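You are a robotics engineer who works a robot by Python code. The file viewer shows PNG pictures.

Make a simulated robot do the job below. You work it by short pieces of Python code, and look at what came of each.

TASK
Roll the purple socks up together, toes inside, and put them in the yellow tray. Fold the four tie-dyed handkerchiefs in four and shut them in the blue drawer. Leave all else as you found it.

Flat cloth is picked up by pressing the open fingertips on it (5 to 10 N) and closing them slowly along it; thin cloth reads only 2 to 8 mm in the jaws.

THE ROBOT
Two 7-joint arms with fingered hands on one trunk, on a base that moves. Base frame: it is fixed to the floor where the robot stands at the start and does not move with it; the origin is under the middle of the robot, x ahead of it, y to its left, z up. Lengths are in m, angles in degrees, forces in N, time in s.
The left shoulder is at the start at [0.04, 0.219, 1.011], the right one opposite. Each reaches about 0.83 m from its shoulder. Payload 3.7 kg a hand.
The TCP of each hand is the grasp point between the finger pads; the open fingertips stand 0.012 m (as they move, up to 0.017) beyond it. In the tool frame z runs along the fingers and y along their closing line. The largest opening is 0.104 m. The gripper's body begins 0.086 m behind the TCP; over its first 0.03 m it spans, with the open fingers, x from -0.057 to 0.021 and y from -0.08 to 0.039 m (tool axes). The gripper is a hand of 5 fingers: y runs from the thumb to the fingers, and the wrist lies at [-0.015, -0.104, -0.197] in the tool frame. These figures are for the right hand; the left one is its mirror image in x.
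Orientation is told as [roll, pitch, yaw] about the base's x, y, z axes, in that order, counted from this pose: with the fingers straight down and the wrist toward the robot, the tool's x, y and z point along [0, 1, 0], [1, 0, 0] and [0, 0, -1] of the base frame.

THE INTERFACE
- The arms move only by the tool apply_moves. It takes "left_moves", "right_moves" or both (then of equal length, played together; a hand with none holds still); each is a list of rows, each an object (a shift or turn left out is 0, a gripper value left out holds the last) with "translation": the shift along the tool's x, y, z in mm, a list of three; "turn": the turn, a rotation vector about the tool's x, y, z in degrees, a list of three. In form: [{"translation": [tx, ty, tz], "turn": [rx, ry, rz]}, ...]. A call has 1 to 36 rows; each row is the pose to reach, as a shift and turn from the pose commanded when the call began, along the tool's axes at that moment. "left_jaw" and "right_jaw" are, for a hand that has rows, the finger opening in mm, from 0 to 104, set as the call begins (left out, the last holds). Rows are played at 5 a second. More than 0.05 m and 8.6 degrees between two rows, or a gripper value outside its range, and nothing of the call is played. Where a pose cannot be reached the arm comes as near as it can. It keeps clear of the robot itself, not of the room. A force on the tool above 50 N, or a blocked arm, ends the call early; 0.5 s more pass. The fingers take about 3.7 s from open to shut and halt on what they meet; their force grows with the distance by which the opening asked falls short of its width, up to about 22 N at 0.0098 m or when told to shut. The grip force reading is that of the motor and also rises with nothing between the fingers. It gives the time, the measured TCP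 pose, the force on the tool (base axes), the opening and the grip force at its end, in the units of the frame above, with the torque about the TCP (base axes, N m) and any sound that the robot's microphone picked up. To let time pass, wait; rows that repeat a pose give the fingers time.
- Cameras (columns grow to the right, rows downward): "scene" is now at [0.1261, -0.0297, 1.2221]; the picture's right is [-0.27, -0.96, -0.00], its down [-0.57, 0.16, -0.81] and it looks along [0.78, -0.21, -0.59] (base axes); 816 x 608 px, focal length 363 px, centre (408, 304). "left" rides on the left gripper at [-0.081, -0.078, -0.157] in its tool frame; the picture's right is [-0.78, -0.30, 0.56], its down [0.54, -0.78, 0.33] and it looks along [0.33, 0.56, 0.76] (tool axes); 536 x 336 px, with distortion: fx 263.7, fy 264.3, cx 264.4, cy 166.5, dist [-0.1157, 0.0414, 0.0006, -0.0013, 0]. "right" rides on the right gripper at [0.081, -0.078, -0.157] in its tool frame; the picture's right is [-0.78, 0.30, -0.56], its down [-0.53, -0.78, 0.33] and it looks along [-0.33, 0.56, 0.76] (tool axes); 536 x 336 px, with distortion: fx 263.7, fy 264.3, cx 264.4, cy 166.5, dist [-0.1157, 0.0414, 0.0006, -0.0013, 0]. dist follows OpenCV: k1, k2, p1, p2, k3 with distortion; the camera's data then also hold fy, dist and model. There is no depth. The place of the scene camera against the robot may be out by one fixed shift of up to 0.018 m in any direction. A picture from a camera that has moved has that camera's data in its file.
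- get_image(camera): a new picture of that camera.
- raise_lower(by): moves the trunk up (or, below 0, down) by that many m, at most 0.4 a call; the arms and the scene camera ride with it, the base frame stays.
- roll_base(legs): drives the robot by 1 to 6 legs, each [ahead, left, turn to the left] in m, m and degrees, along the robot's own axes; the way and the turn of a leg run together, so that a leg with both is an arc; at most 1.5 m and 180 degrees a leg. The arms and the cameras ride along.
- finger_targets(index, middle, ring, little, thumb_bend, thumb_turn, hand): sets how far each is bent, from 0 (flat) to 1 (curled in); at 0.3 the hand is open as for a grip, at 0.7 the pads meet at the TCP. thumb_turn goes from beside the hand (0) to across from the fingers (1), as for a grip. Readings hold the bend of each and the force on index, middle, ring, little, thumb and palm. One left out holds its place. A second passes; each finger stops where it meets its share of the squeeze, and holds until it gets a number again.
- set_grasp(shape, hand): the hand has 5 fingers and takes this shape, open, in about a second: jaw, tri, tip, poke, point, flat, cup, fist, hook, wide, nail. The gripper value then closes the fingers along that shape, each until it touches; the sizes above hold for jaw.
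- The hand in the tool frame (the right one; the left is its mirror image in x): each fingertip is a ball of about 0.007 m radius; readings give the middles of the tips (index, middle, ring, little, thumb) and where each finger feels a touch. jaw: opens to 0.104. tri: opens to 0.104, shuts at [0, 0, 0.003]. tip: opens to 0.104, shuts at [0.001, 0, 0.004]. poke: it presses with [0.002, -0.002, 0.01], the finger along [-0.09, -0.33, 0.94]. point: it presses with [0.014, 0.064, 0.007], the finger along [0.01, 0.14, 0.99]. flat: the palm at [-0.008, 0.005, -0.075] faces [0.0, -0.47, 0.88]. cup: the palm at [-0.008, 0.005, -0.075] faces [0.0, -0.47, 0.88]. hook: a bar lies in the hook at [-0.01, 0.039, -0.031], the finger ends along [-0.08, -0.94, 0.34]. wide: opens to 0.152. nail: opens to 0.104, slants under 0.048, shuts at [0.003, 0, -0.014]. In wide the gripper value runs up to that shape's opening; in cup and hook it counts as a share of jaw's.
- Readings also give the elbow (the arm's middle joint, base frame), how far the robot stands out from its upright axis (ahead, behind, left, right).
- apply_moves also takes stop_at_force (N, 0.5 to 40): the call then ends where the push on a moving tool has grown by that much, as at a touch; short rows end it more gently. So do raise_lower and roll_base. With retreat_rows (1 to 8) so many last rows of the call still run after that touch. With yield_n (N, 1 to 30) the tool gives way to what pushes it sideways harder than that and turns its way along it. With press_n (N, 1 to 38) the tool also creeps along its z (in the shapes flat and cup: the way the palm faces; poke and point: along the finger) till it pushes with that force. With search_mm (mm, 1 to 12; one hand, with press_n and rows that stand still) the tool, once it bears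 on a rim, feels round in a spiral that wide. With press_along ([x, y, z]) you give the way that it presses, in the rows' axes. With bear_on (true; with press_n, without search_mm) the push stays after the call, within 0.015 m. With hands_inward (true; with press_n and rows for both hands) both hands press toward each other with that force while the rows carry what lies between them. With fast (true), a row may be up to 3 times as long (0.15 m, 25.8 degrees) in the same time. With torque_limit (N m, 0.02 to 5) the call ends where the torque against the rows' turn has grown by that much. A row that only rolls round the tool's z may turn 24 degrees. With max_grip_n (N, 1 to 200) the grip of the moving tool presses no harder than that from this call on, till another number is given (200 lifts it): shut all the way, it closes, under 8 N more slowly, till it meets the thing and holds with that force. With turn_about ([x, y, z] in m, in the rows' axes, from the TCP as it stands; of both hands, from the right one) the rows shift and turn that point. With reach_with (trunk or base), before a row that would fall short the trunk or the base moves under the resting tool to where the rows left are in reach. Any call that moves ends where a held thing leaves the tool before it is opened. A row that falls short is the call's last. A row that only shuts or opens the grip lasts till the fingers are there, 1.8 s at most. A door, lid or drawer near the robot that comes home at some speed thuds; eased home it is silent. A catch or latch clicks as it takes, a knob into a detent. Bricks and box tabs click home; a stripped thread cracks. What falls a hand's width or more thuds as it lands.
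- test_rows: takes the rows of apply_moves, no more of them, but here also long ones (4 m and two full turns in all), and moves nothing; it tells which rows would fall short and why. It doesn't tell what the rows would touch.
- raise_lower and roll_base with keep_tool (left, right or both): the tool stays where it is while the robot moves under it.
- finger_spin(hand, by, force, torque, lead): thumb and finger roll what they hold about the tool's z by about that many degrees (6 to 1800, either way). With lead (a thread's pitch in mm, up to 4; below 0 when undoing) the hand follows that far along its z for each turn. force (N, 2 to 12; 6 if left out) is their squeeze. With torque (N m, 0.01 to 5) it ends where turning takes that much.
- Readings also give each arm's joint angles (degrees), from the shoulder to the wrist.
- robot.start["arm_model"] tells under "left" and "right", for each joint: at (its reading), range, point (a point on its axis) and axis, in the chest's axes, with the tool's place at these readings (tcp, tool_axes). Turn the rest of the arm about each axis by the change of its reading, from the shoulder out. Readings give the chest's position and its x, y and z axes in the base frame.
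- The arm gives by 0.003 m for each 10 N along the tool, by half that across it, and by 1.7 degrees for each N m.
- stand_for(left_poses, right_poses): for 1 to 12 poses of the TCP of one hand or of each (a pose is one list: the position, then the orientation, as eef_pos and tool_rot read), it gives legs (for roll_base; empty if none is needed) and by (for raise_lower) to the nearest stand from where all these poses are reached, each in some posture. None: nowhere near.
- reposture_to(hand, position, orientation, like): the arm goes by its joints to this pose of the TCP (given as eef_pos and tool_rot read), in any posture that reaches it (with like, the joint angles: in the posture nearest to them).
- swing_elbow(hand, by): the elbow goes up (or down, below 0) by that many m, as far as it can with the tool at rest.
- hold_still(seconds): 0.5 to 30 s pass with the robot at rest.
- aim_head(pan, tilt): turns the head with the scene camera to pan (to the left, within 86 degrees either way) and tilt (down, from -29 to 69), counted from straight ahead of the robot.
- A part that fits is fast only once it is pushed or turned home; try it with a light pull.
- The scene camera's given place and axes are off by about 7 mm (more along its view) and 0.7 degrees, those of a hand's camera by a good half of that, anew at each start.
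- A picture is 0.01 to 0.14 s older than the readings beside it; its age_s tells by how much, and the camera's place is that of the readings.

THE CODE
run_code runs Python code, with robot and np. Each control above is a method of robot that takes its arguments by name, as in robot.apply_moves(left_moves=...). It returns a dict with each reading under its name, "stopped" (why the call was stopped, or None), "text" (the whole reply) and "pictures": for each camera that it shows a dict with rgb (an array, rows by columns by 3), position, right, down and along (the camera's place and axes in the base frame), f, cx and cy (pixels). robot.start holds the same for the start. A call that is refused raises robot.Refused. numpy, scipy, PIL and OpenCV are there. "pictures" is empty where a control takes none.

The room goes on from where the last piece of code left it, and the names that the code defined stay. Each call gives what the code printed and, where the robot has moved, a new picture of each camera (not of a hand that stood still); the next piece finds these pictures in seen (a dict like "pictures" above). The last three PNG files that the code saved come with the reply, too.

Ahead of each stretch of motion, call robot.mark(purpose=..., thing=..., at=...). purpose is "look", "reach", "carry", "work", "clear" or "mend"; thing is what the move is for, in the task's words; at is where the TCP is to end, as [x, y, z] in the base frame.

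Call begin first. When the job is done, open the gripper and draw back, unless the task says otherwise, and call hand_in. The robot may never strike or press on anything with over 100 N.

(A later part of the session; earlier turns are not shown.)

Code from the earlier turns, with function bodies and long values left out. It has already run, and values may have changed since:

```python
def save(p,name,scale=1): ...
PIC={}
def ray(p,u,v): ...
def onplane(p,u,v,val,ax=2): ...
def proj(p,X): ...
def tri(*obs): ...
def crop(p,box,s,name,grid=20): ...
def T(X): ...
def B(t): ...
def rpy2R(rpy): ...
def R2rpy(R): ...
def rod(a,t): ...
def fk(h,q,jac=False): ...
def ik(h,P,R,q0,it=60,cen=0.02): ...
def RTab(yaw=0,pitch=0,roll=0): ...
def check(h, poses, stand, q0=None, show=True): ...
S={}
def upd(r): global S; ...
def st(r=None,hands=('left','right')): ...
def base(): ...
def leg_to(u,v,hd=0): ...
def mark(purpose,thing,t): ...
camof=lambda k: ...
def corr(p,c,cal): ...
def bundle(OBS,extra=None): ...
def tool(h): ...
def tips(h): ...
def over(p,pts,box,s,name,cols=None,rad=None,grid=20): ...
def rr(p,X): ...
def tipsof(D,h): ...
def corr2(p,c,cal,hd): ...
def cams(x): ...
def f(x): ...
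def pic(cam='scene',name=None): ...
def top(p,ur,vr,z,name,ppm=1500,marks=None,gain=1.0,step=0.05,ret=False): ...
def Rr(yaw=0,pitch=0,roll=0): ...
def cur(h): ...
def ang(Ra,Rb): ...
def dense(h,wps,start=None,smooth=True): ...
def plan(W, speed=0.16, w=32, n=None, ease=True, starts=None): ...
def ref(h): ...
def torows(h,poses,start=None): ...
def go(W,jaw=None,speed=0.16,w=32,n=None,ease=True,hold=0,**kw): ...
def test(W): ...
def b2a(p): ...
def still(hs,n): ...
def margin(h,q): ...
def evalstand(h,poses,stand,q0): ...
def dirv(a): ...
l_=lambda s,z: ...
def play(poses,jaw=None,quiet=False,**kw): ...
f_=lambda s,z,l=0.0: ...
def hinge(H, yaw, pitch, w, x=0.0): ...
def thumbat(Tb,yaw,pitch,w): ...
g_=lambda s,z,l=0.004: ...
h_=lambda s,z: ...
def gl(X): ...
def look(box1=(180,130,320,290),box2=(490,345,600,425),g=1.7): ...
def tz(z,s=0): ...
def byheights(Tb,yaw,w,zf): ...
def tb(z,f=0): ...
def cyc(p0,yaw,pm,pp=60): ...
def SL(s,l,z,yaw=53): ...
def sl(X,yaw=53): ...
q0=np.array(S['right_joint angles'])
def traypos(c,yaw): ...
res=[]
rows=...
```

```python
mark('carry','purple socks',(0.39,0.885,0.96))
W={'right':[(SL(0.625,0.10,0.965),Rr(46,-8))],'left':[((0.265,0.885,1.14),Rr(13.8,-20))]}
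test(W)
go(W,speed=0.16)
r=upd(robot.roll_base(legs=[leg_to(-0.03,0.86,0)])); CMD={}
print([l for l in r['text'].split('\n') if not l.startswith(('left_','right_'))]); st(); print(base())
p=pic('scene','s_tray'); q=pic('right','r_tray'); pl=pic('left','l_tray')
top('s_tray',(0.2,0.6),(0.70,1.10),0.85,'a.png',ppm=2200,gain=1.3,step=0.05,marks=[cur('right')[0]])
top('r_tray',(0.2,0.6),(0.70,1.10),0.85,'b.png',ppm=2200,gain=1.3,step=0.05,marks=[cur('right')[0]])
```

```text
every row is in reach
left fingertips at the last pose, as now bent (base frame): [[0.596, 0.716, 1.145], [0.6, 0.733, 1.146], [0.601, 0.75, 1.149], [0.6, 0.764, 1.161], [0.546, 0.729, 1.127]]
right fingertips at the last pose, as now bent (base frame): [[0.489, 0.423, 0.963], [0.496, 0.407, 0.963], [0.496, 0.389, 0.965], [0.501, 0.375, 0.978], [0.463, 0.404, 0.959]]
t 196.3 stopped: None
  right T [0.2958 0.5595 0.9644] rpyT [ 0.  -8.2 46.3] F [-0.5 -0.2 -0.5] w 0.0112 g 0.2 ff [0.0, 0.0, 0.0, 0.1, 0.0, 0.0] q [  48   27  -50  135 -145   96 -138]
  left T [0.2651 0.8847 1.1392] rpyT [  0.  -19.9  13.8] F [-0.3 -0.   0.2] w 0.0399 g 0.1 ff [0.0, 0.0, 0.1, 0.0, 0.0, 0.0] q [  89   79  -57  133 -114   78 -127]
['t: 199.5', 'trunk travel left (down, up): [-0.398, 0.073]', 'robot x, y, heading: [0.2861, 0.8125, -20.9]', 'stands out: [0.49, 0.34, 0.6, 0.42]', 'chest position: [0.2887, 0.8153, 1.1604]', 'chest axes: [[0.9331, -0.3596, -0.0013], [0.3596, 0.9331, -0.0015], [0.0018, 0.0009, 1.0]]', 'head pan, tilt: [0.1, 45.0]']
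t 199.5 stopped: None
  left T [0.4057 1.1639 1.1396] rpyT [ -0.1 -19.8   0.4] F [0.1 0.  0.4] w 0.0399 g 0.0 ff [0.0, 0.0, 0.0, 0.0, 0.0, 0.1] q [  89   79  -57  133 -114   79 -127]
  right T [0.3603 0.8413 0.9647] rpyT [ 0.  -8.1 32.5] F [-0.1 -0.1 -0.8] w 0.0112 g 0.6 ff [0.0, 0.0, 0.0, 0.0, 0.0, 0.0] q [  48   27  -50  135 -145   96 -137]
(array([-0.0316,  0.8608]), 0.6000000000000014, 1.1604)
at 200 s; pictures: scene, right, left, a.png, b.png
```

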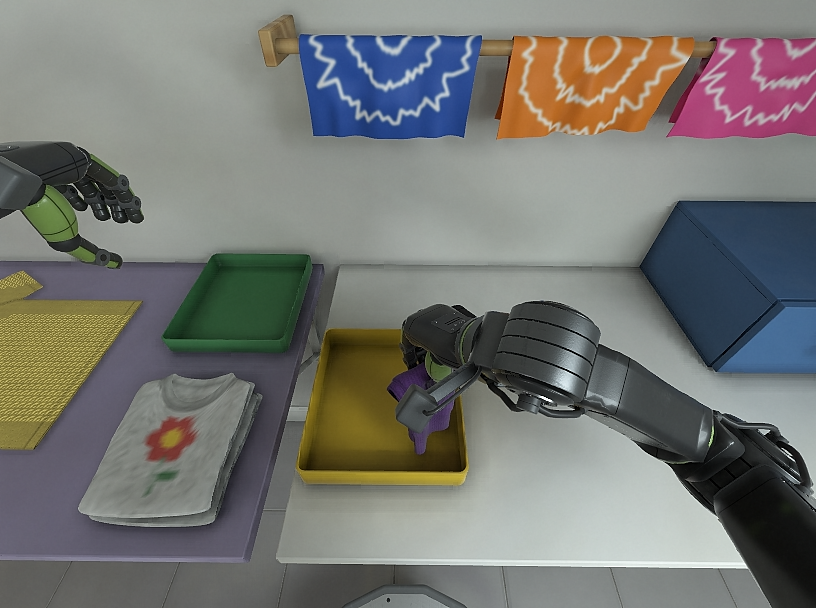

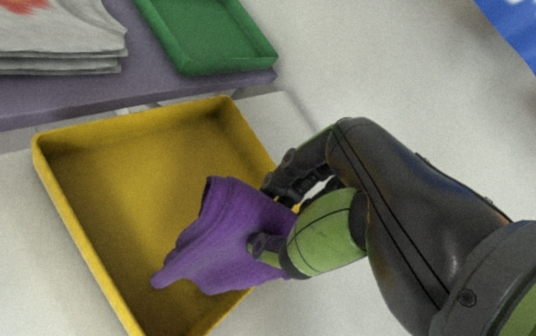

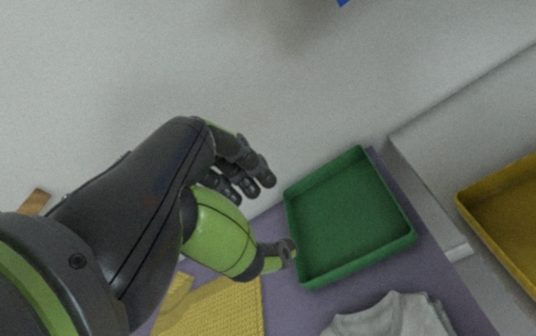

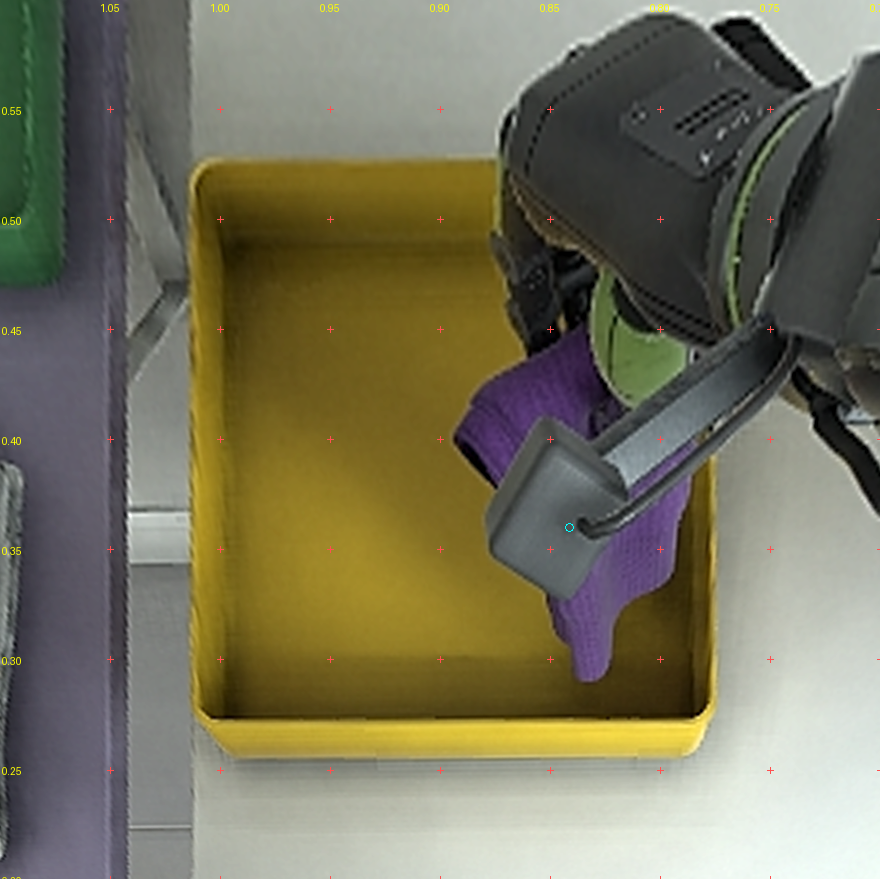

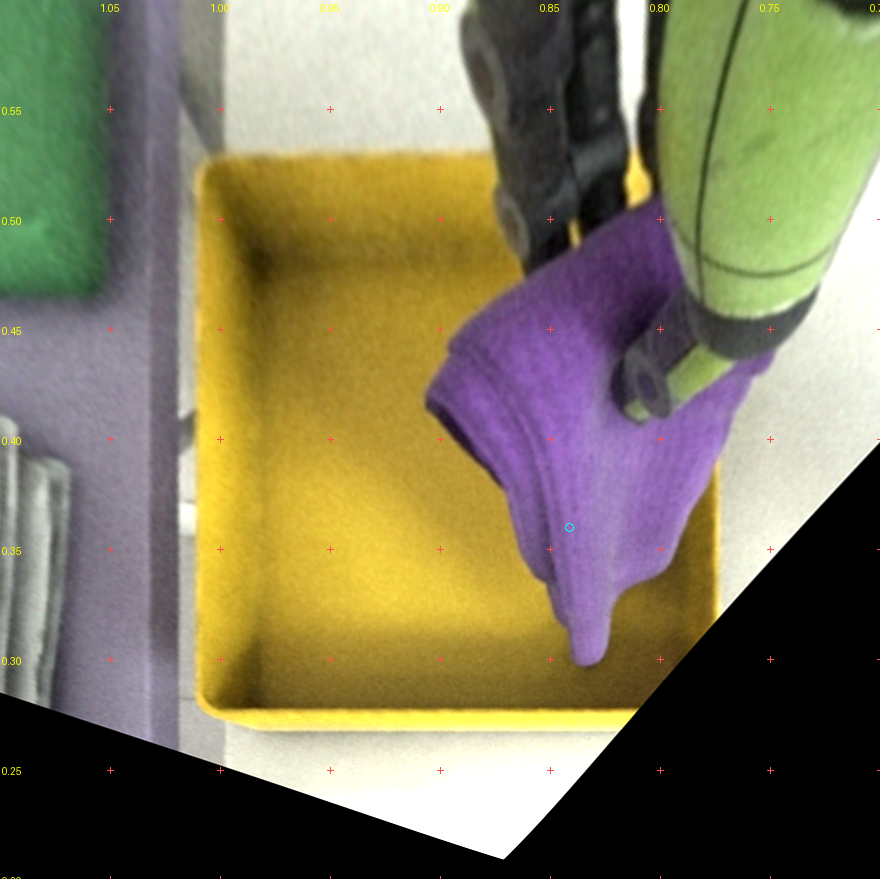

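```python
for a,b in [((421,452),(153,285)),((449,426),(215,294)),((389,387),(208,177))]:
    X,e=tri((PIC['s_tray'],*a),(PIC['r_tray'],*b));X=T(X);print(X,sl(X-cur('right')[0],32.5),e)
p2=dict(PIC['s_tray']);p2['rgb']=np.clip(p2['rgb']*1.9,0,255).astype(np.uint8);crop(p2,(370,340,480,470),10,'a.png')
p2=dict(PIC['r_tray']);p2['rgb']=np.clip(p2['rgb']*1.7,0,255).astype(np.uint8);crop(p2,(130,150,330,320),6,'b.png')
for pm in(-25,-35,-45):
    test({'right':[((0.43,0.905,0.93),Rr(30,pm)),((0.40,0.89,0.87),Rr(30,pm))]})
```

```text
[0.3119 0.8383 0.8195] [[-0.042  0.023 -0.145]] [0.0005, 0.0005]
[0.353  0.7937 0.8295] [[-0.032 -0.036 -0.135]] [0.0042, 0.0042]
[0.3236 0.882  0.9815] [[-0.009  0.054  0.017]] [0.0001, 0.0001]
right hand would fall short: row 1, 2 (row 1: joint 5 at its end (1 is at the shoulder); short by 0.015 m and 3.0 degrees; another posture of the arm reaches the last pose; with reach_with the robot looks for a place from which the rows are in reach)
right fingertips at the last pose, as now bent (base frame): [[0.71, 0.689, 0.872], [0.712, 0.672, 0.872], [0.707, 0.655, 0.872], [0.705, 0.64, 0.884], [0.682, 0.678, 0.858]]
right hand would fall short: row 1, 2 (row 1: joint 5 at its end (1 is at the shoulder); short by 0.046 m and 13.0 degrees; another posture of the arm reaches the last pose; with reach_with the robot looks for a place from which the rows are in reach)
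right fingertips at the last pose, as now bent (base frame): [[0.709, 0.689, 0.874], [0.712, 0.672, 0.874], [0.707, 0.655, 0.873], [0.702, 0.639, 0.884], [0.684, 0.678, 0.856]]
right hand would fall short: row 1, 2 (row 1: joint 5 at its end (1 is at the shoulder); short by 0.059 m and 22.0 degrees; another posture of the arm reaches the last pose; with reach_with the robot looks for a place from which the rows are in reach)
right fingertips at the last pose, as now bent (base frame): [[0.708, 0.689, 0.876], [0.711, 0.672, 0.876], [0.706, 0.655, 0.873], [0.7, 0.639, 0.883], [0.687, 0.678, 0.854]]
at 202 s; pictures: scene, a.png, b.png
```

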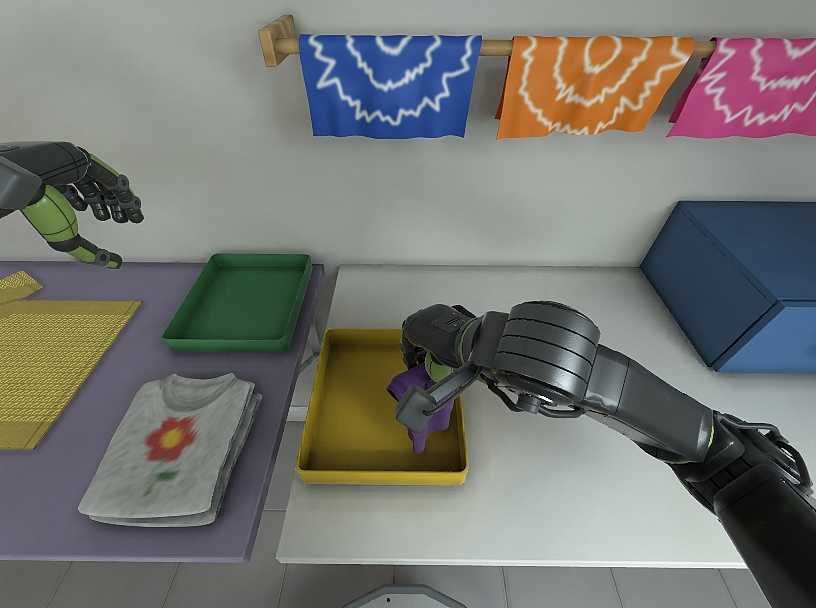

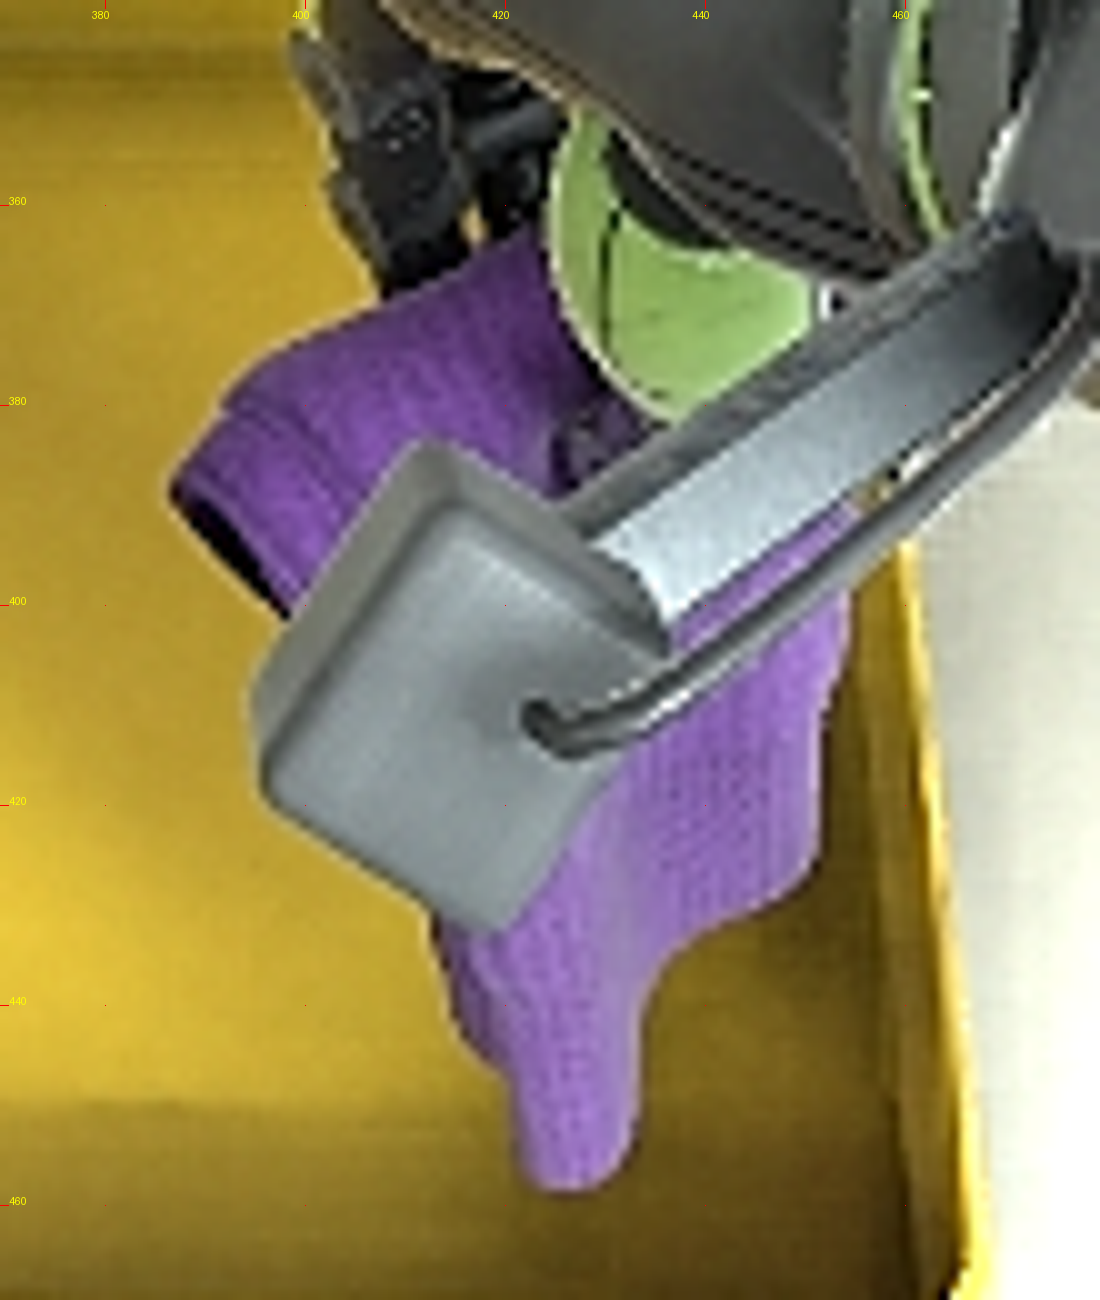

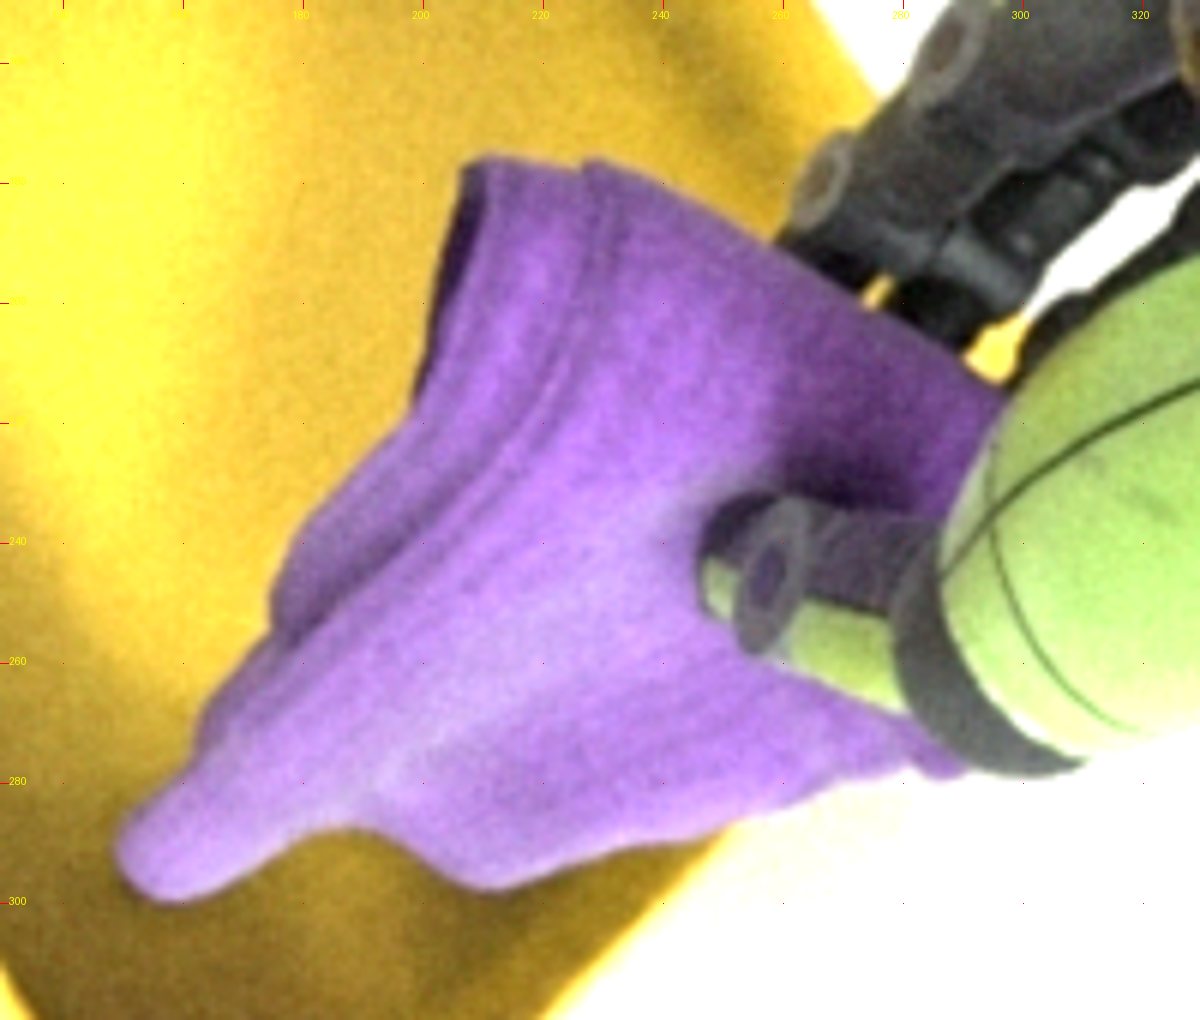

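```python
look((130,150,330,320),(370,340,480,470),g=1.8)
pl=pic('left','lx')
print(T(PIC['sx']['position']),T(PIC['rx']['position']))
```

```text
[0.0905 0.8584 1.3634] [0.2338 0.8585 1.1084]
at 205 s; pictures: a.png, b.png
```

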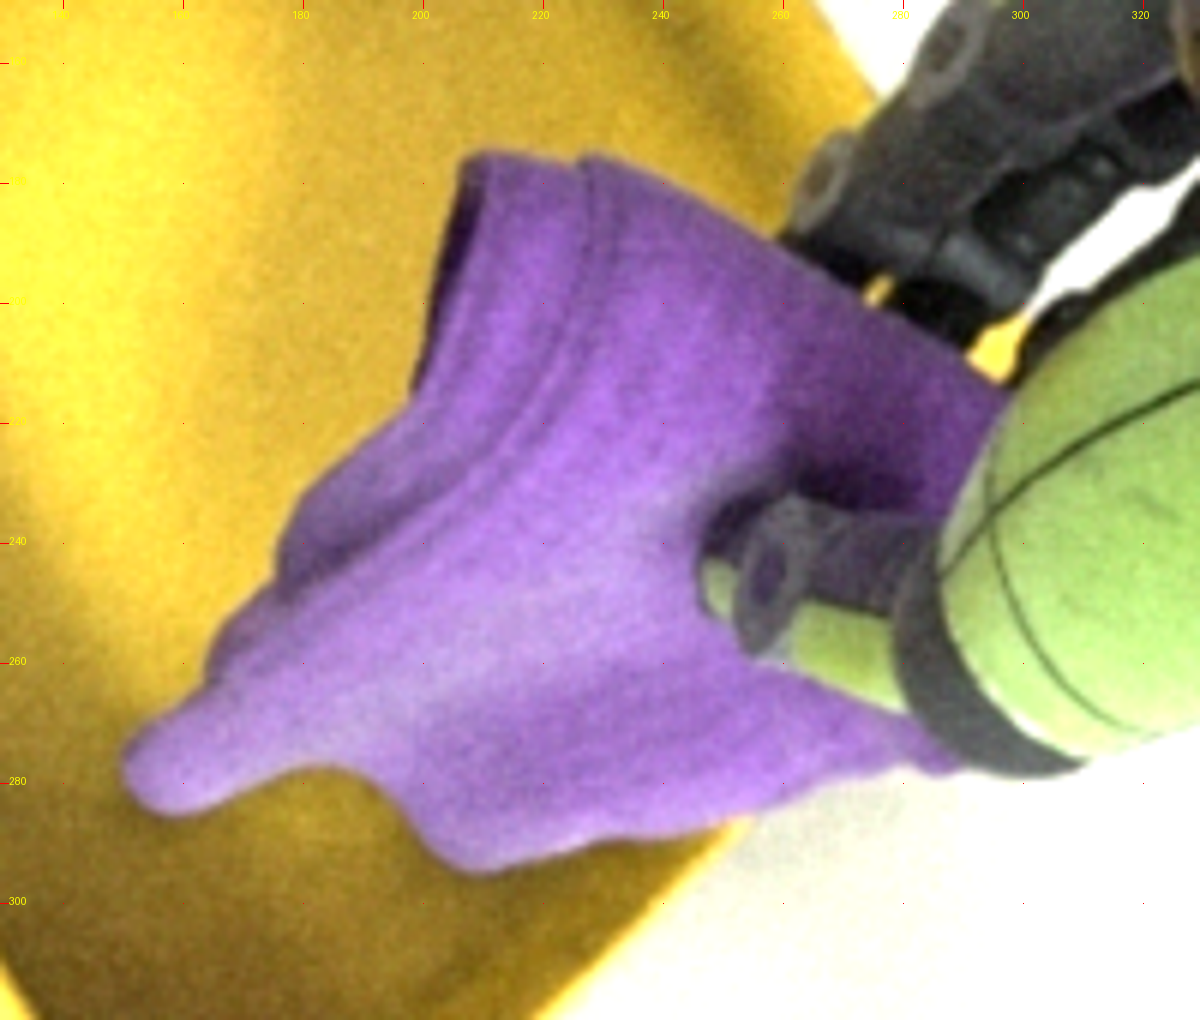

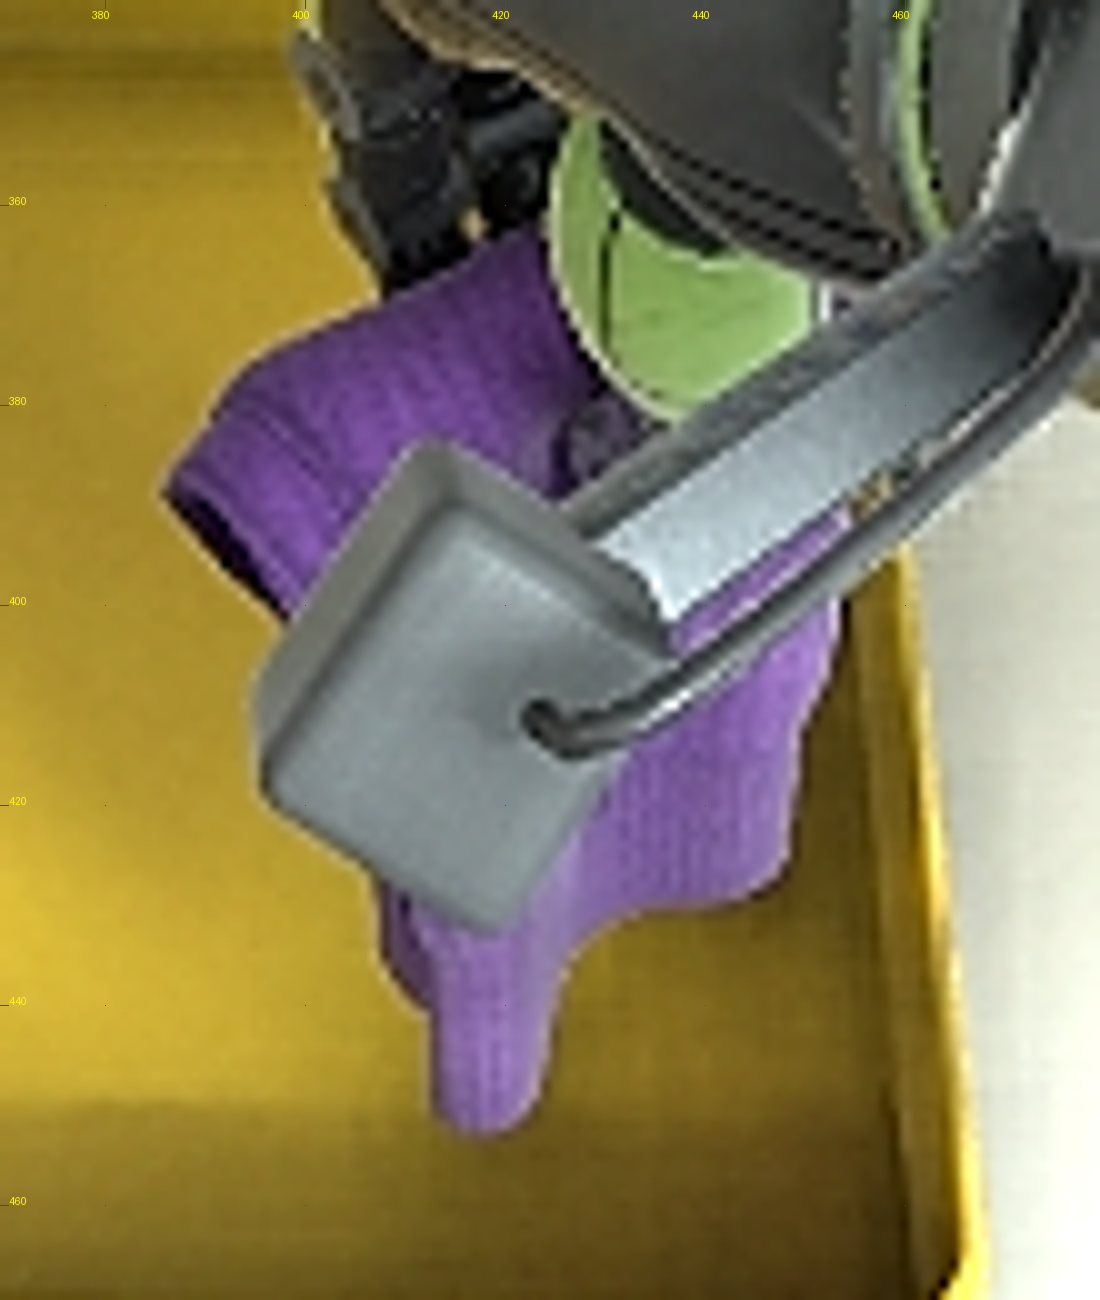

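```python
mark('carry','purple socks',(0.40,0.885,0.858))
W={'right':[((0.45,0.862,0.995),Rr(24,-10)),((0.585,0.892,0.992),Rr(14,-14)),((0.607,0.896,0.955),Rr(12,-16)),((0.575,0.894,0.922),Rr(12,-16)),((0.515,0.891,0.902),Rr(12,-16)),((0.465,0.888,0.885),Rr(12,-14))]}
test(W)
go(W,speed=0.13)
print(T(S['right_elbow']))
look((130,110,350,320),(340,250,480,420),g=1.8)
```

```text
every row is in reach
right fingertips at the last pose, as now bent (base frame): [[0.771, 0.659, 0.885], [0.768, 0.642, 0.885], [0.758, 0.628, 0.886], [0.754, 0.613, 0.899], [0.739, 0.657, 0.877]]
t 209.8 stopped: None
  right T [0.4652 0.8878 0.8848] rpyT [ -0.2 -13.8  12.1] F [-0.9 -0.1  0.3] w 0.0112 g 0.4 ff [0.1, 0.1, 0.0, 0.0, 0.1, 0.0] q [  62   21  -80  110 -164   82 -106]
[0.2814 0.5515 1.0219]
at 210 s; pictures: scene, right, a.png, b.png
```

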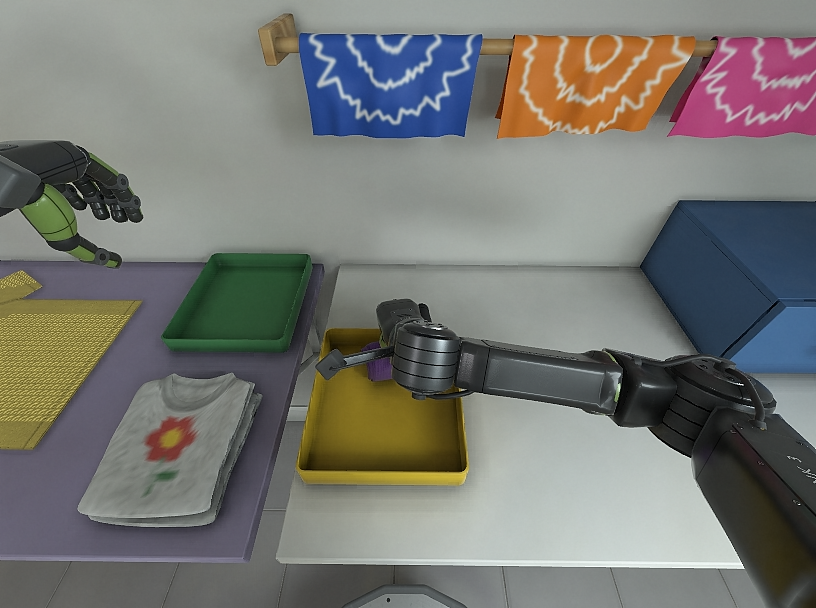

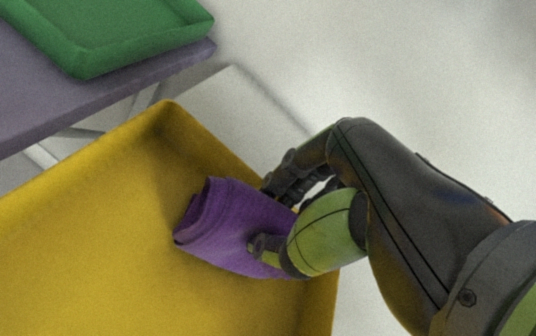

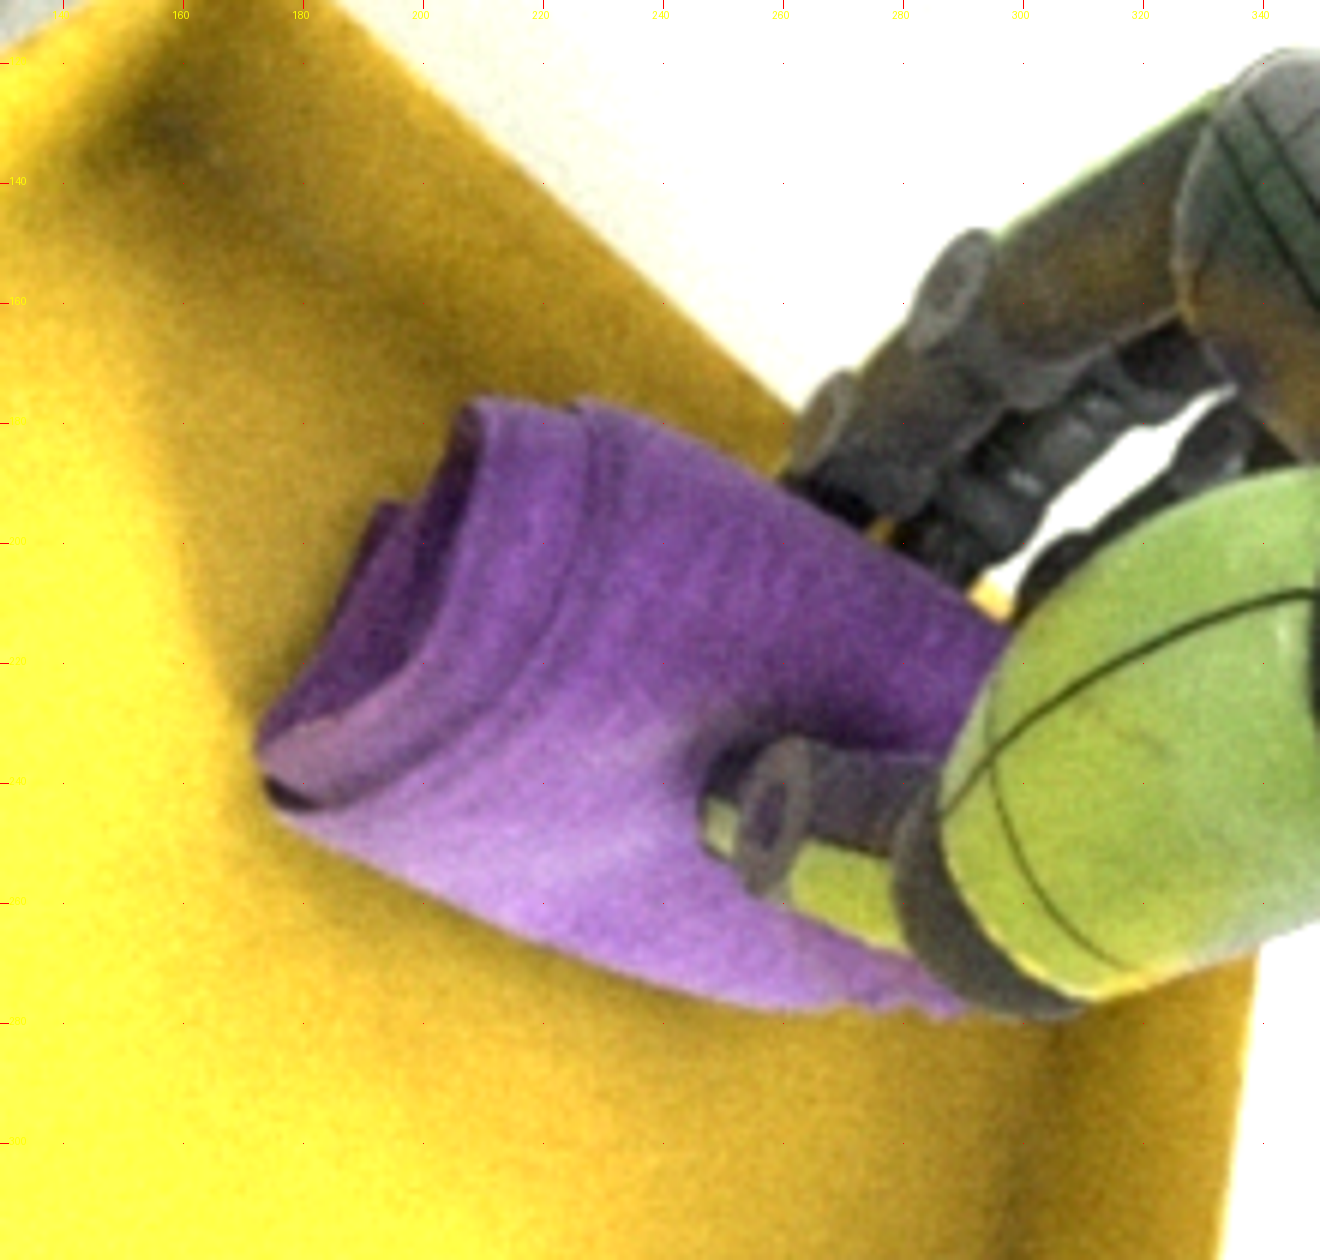

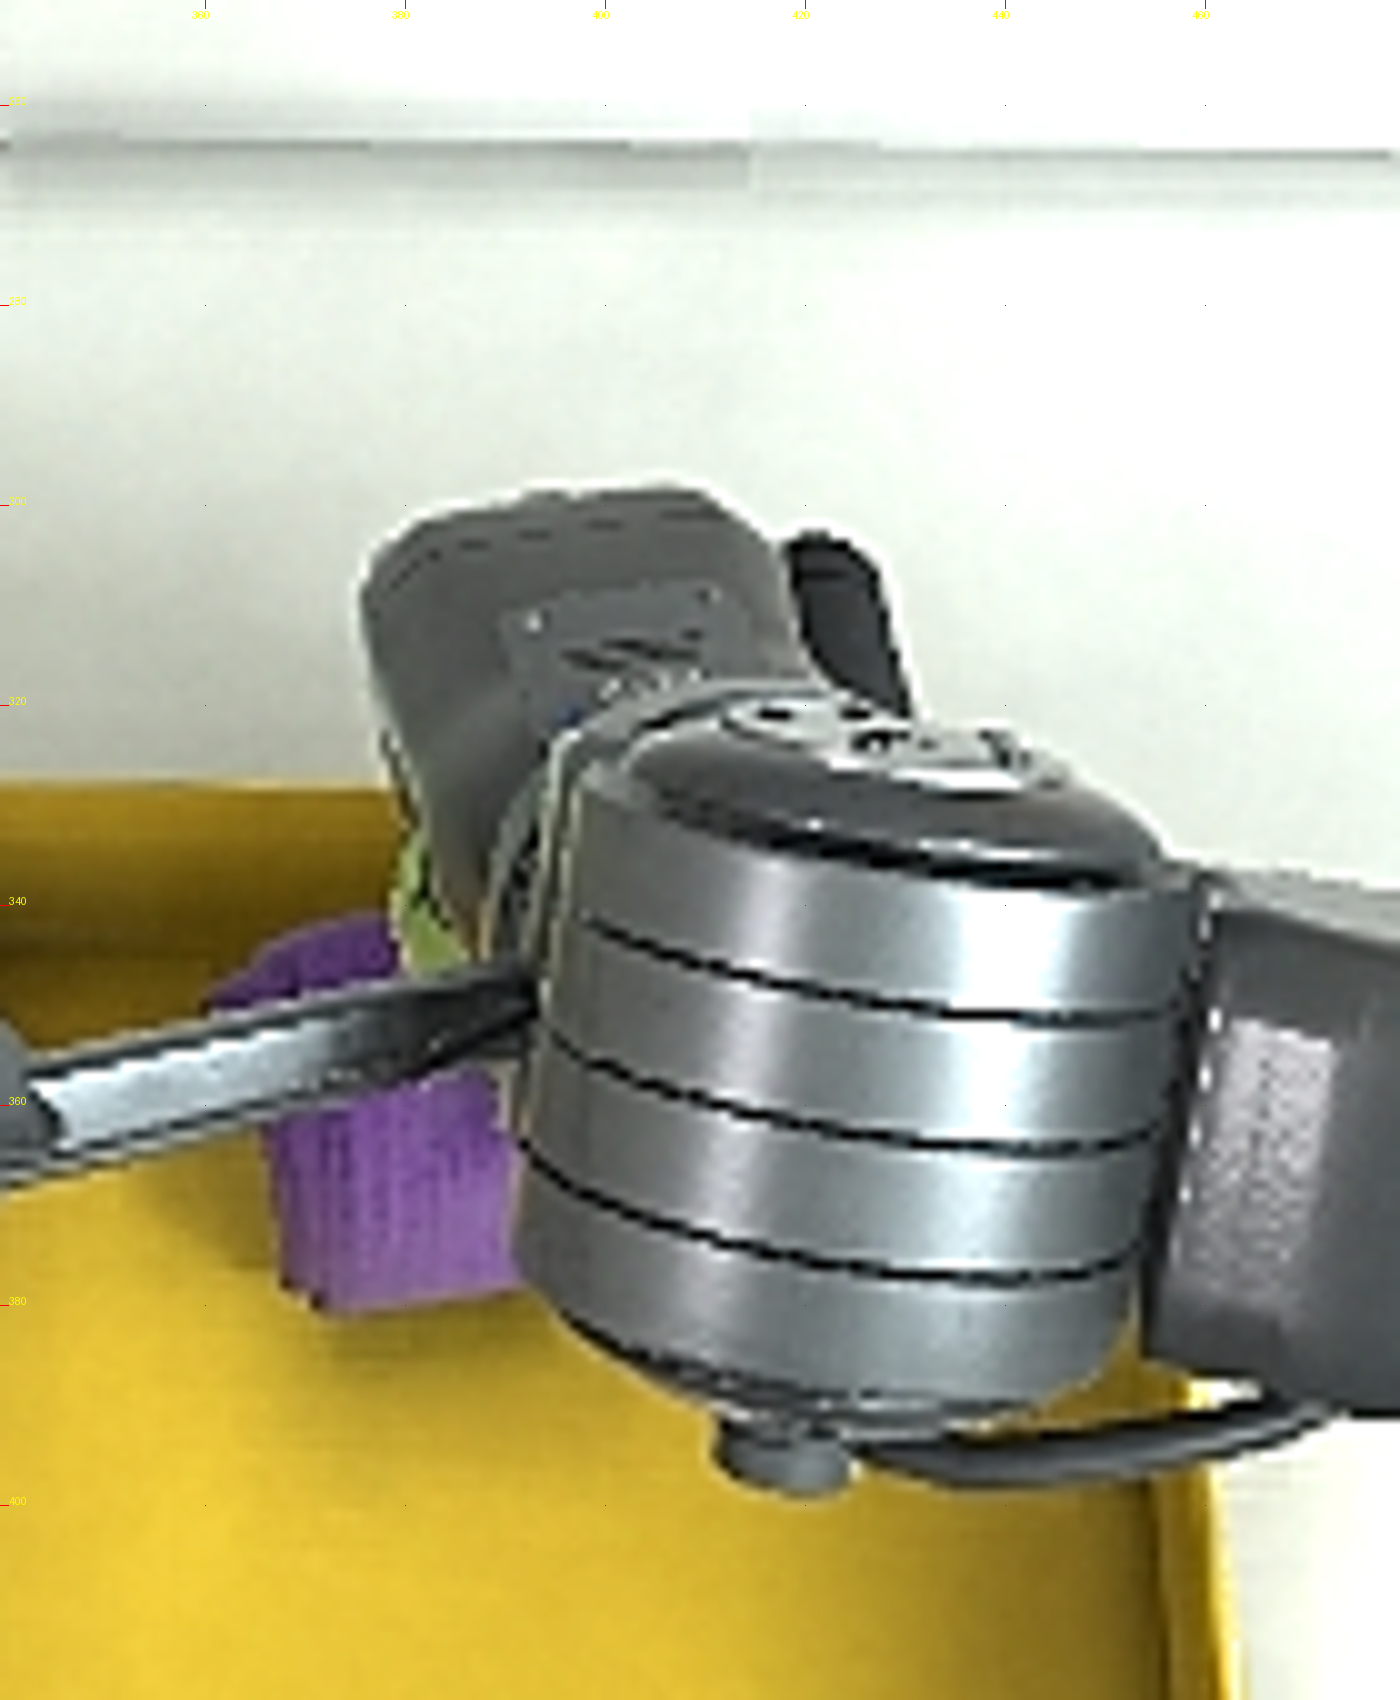

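```python
mark('carry','purple socks',(0.364,0.885,0.844))
W={'right':[((0.425,0.886,0.862),Rr(13,-12)),((0.378,0.884,0.853),Rr(14,0)),((0.362,0.883,0.857),Rr(15,30)),((0.352,0.882,0.853),Rr(15,61)),((0.351,0.882,0.8475),Rr(15,65)),((0.364,0.885,0.8435),Rr(15,65))]}
test(W)
go(W,speed=0.08,w=32)
print(T(S['right_elbow']),T(tips('right')))
look((150,100,350,320),(340,330,480,470),g=2.0)
```

```text
every row is in reach
right fingertips at the last pose, as now bent (base frame): [[0.665, 0.695, 0.831], [0.663, 0.679, 0.831], [0.661, 0.663, 0.839], [0.671, 0.646, 0.844], [0.651, 0.69, 0.86]]
t 215.2 stopped: None
  right T [0.3636 0.8849 0.844 ] rpyT [-0.4 64.6 14.7] F [ 0.4 -0.4 -0.3] w 0.0097 g 0.6 ff [0.0, 0.0, 0.0, 0.0, 0.1, 0.1] q [  74   -2  -88   52  -87  103 -139]
[0.3132 0.6781 1.0721] [[0.3624 0.8907 0.8315]
 [0.3665 0.8747 0.8326]
 [0.3709 0.8598 0.8401]
 [0.3876 0.8479 0.8437]
 [0.3519 0.8817 0.8595]]
at 215 s; pictures: scene, right, a.png, b.png
```

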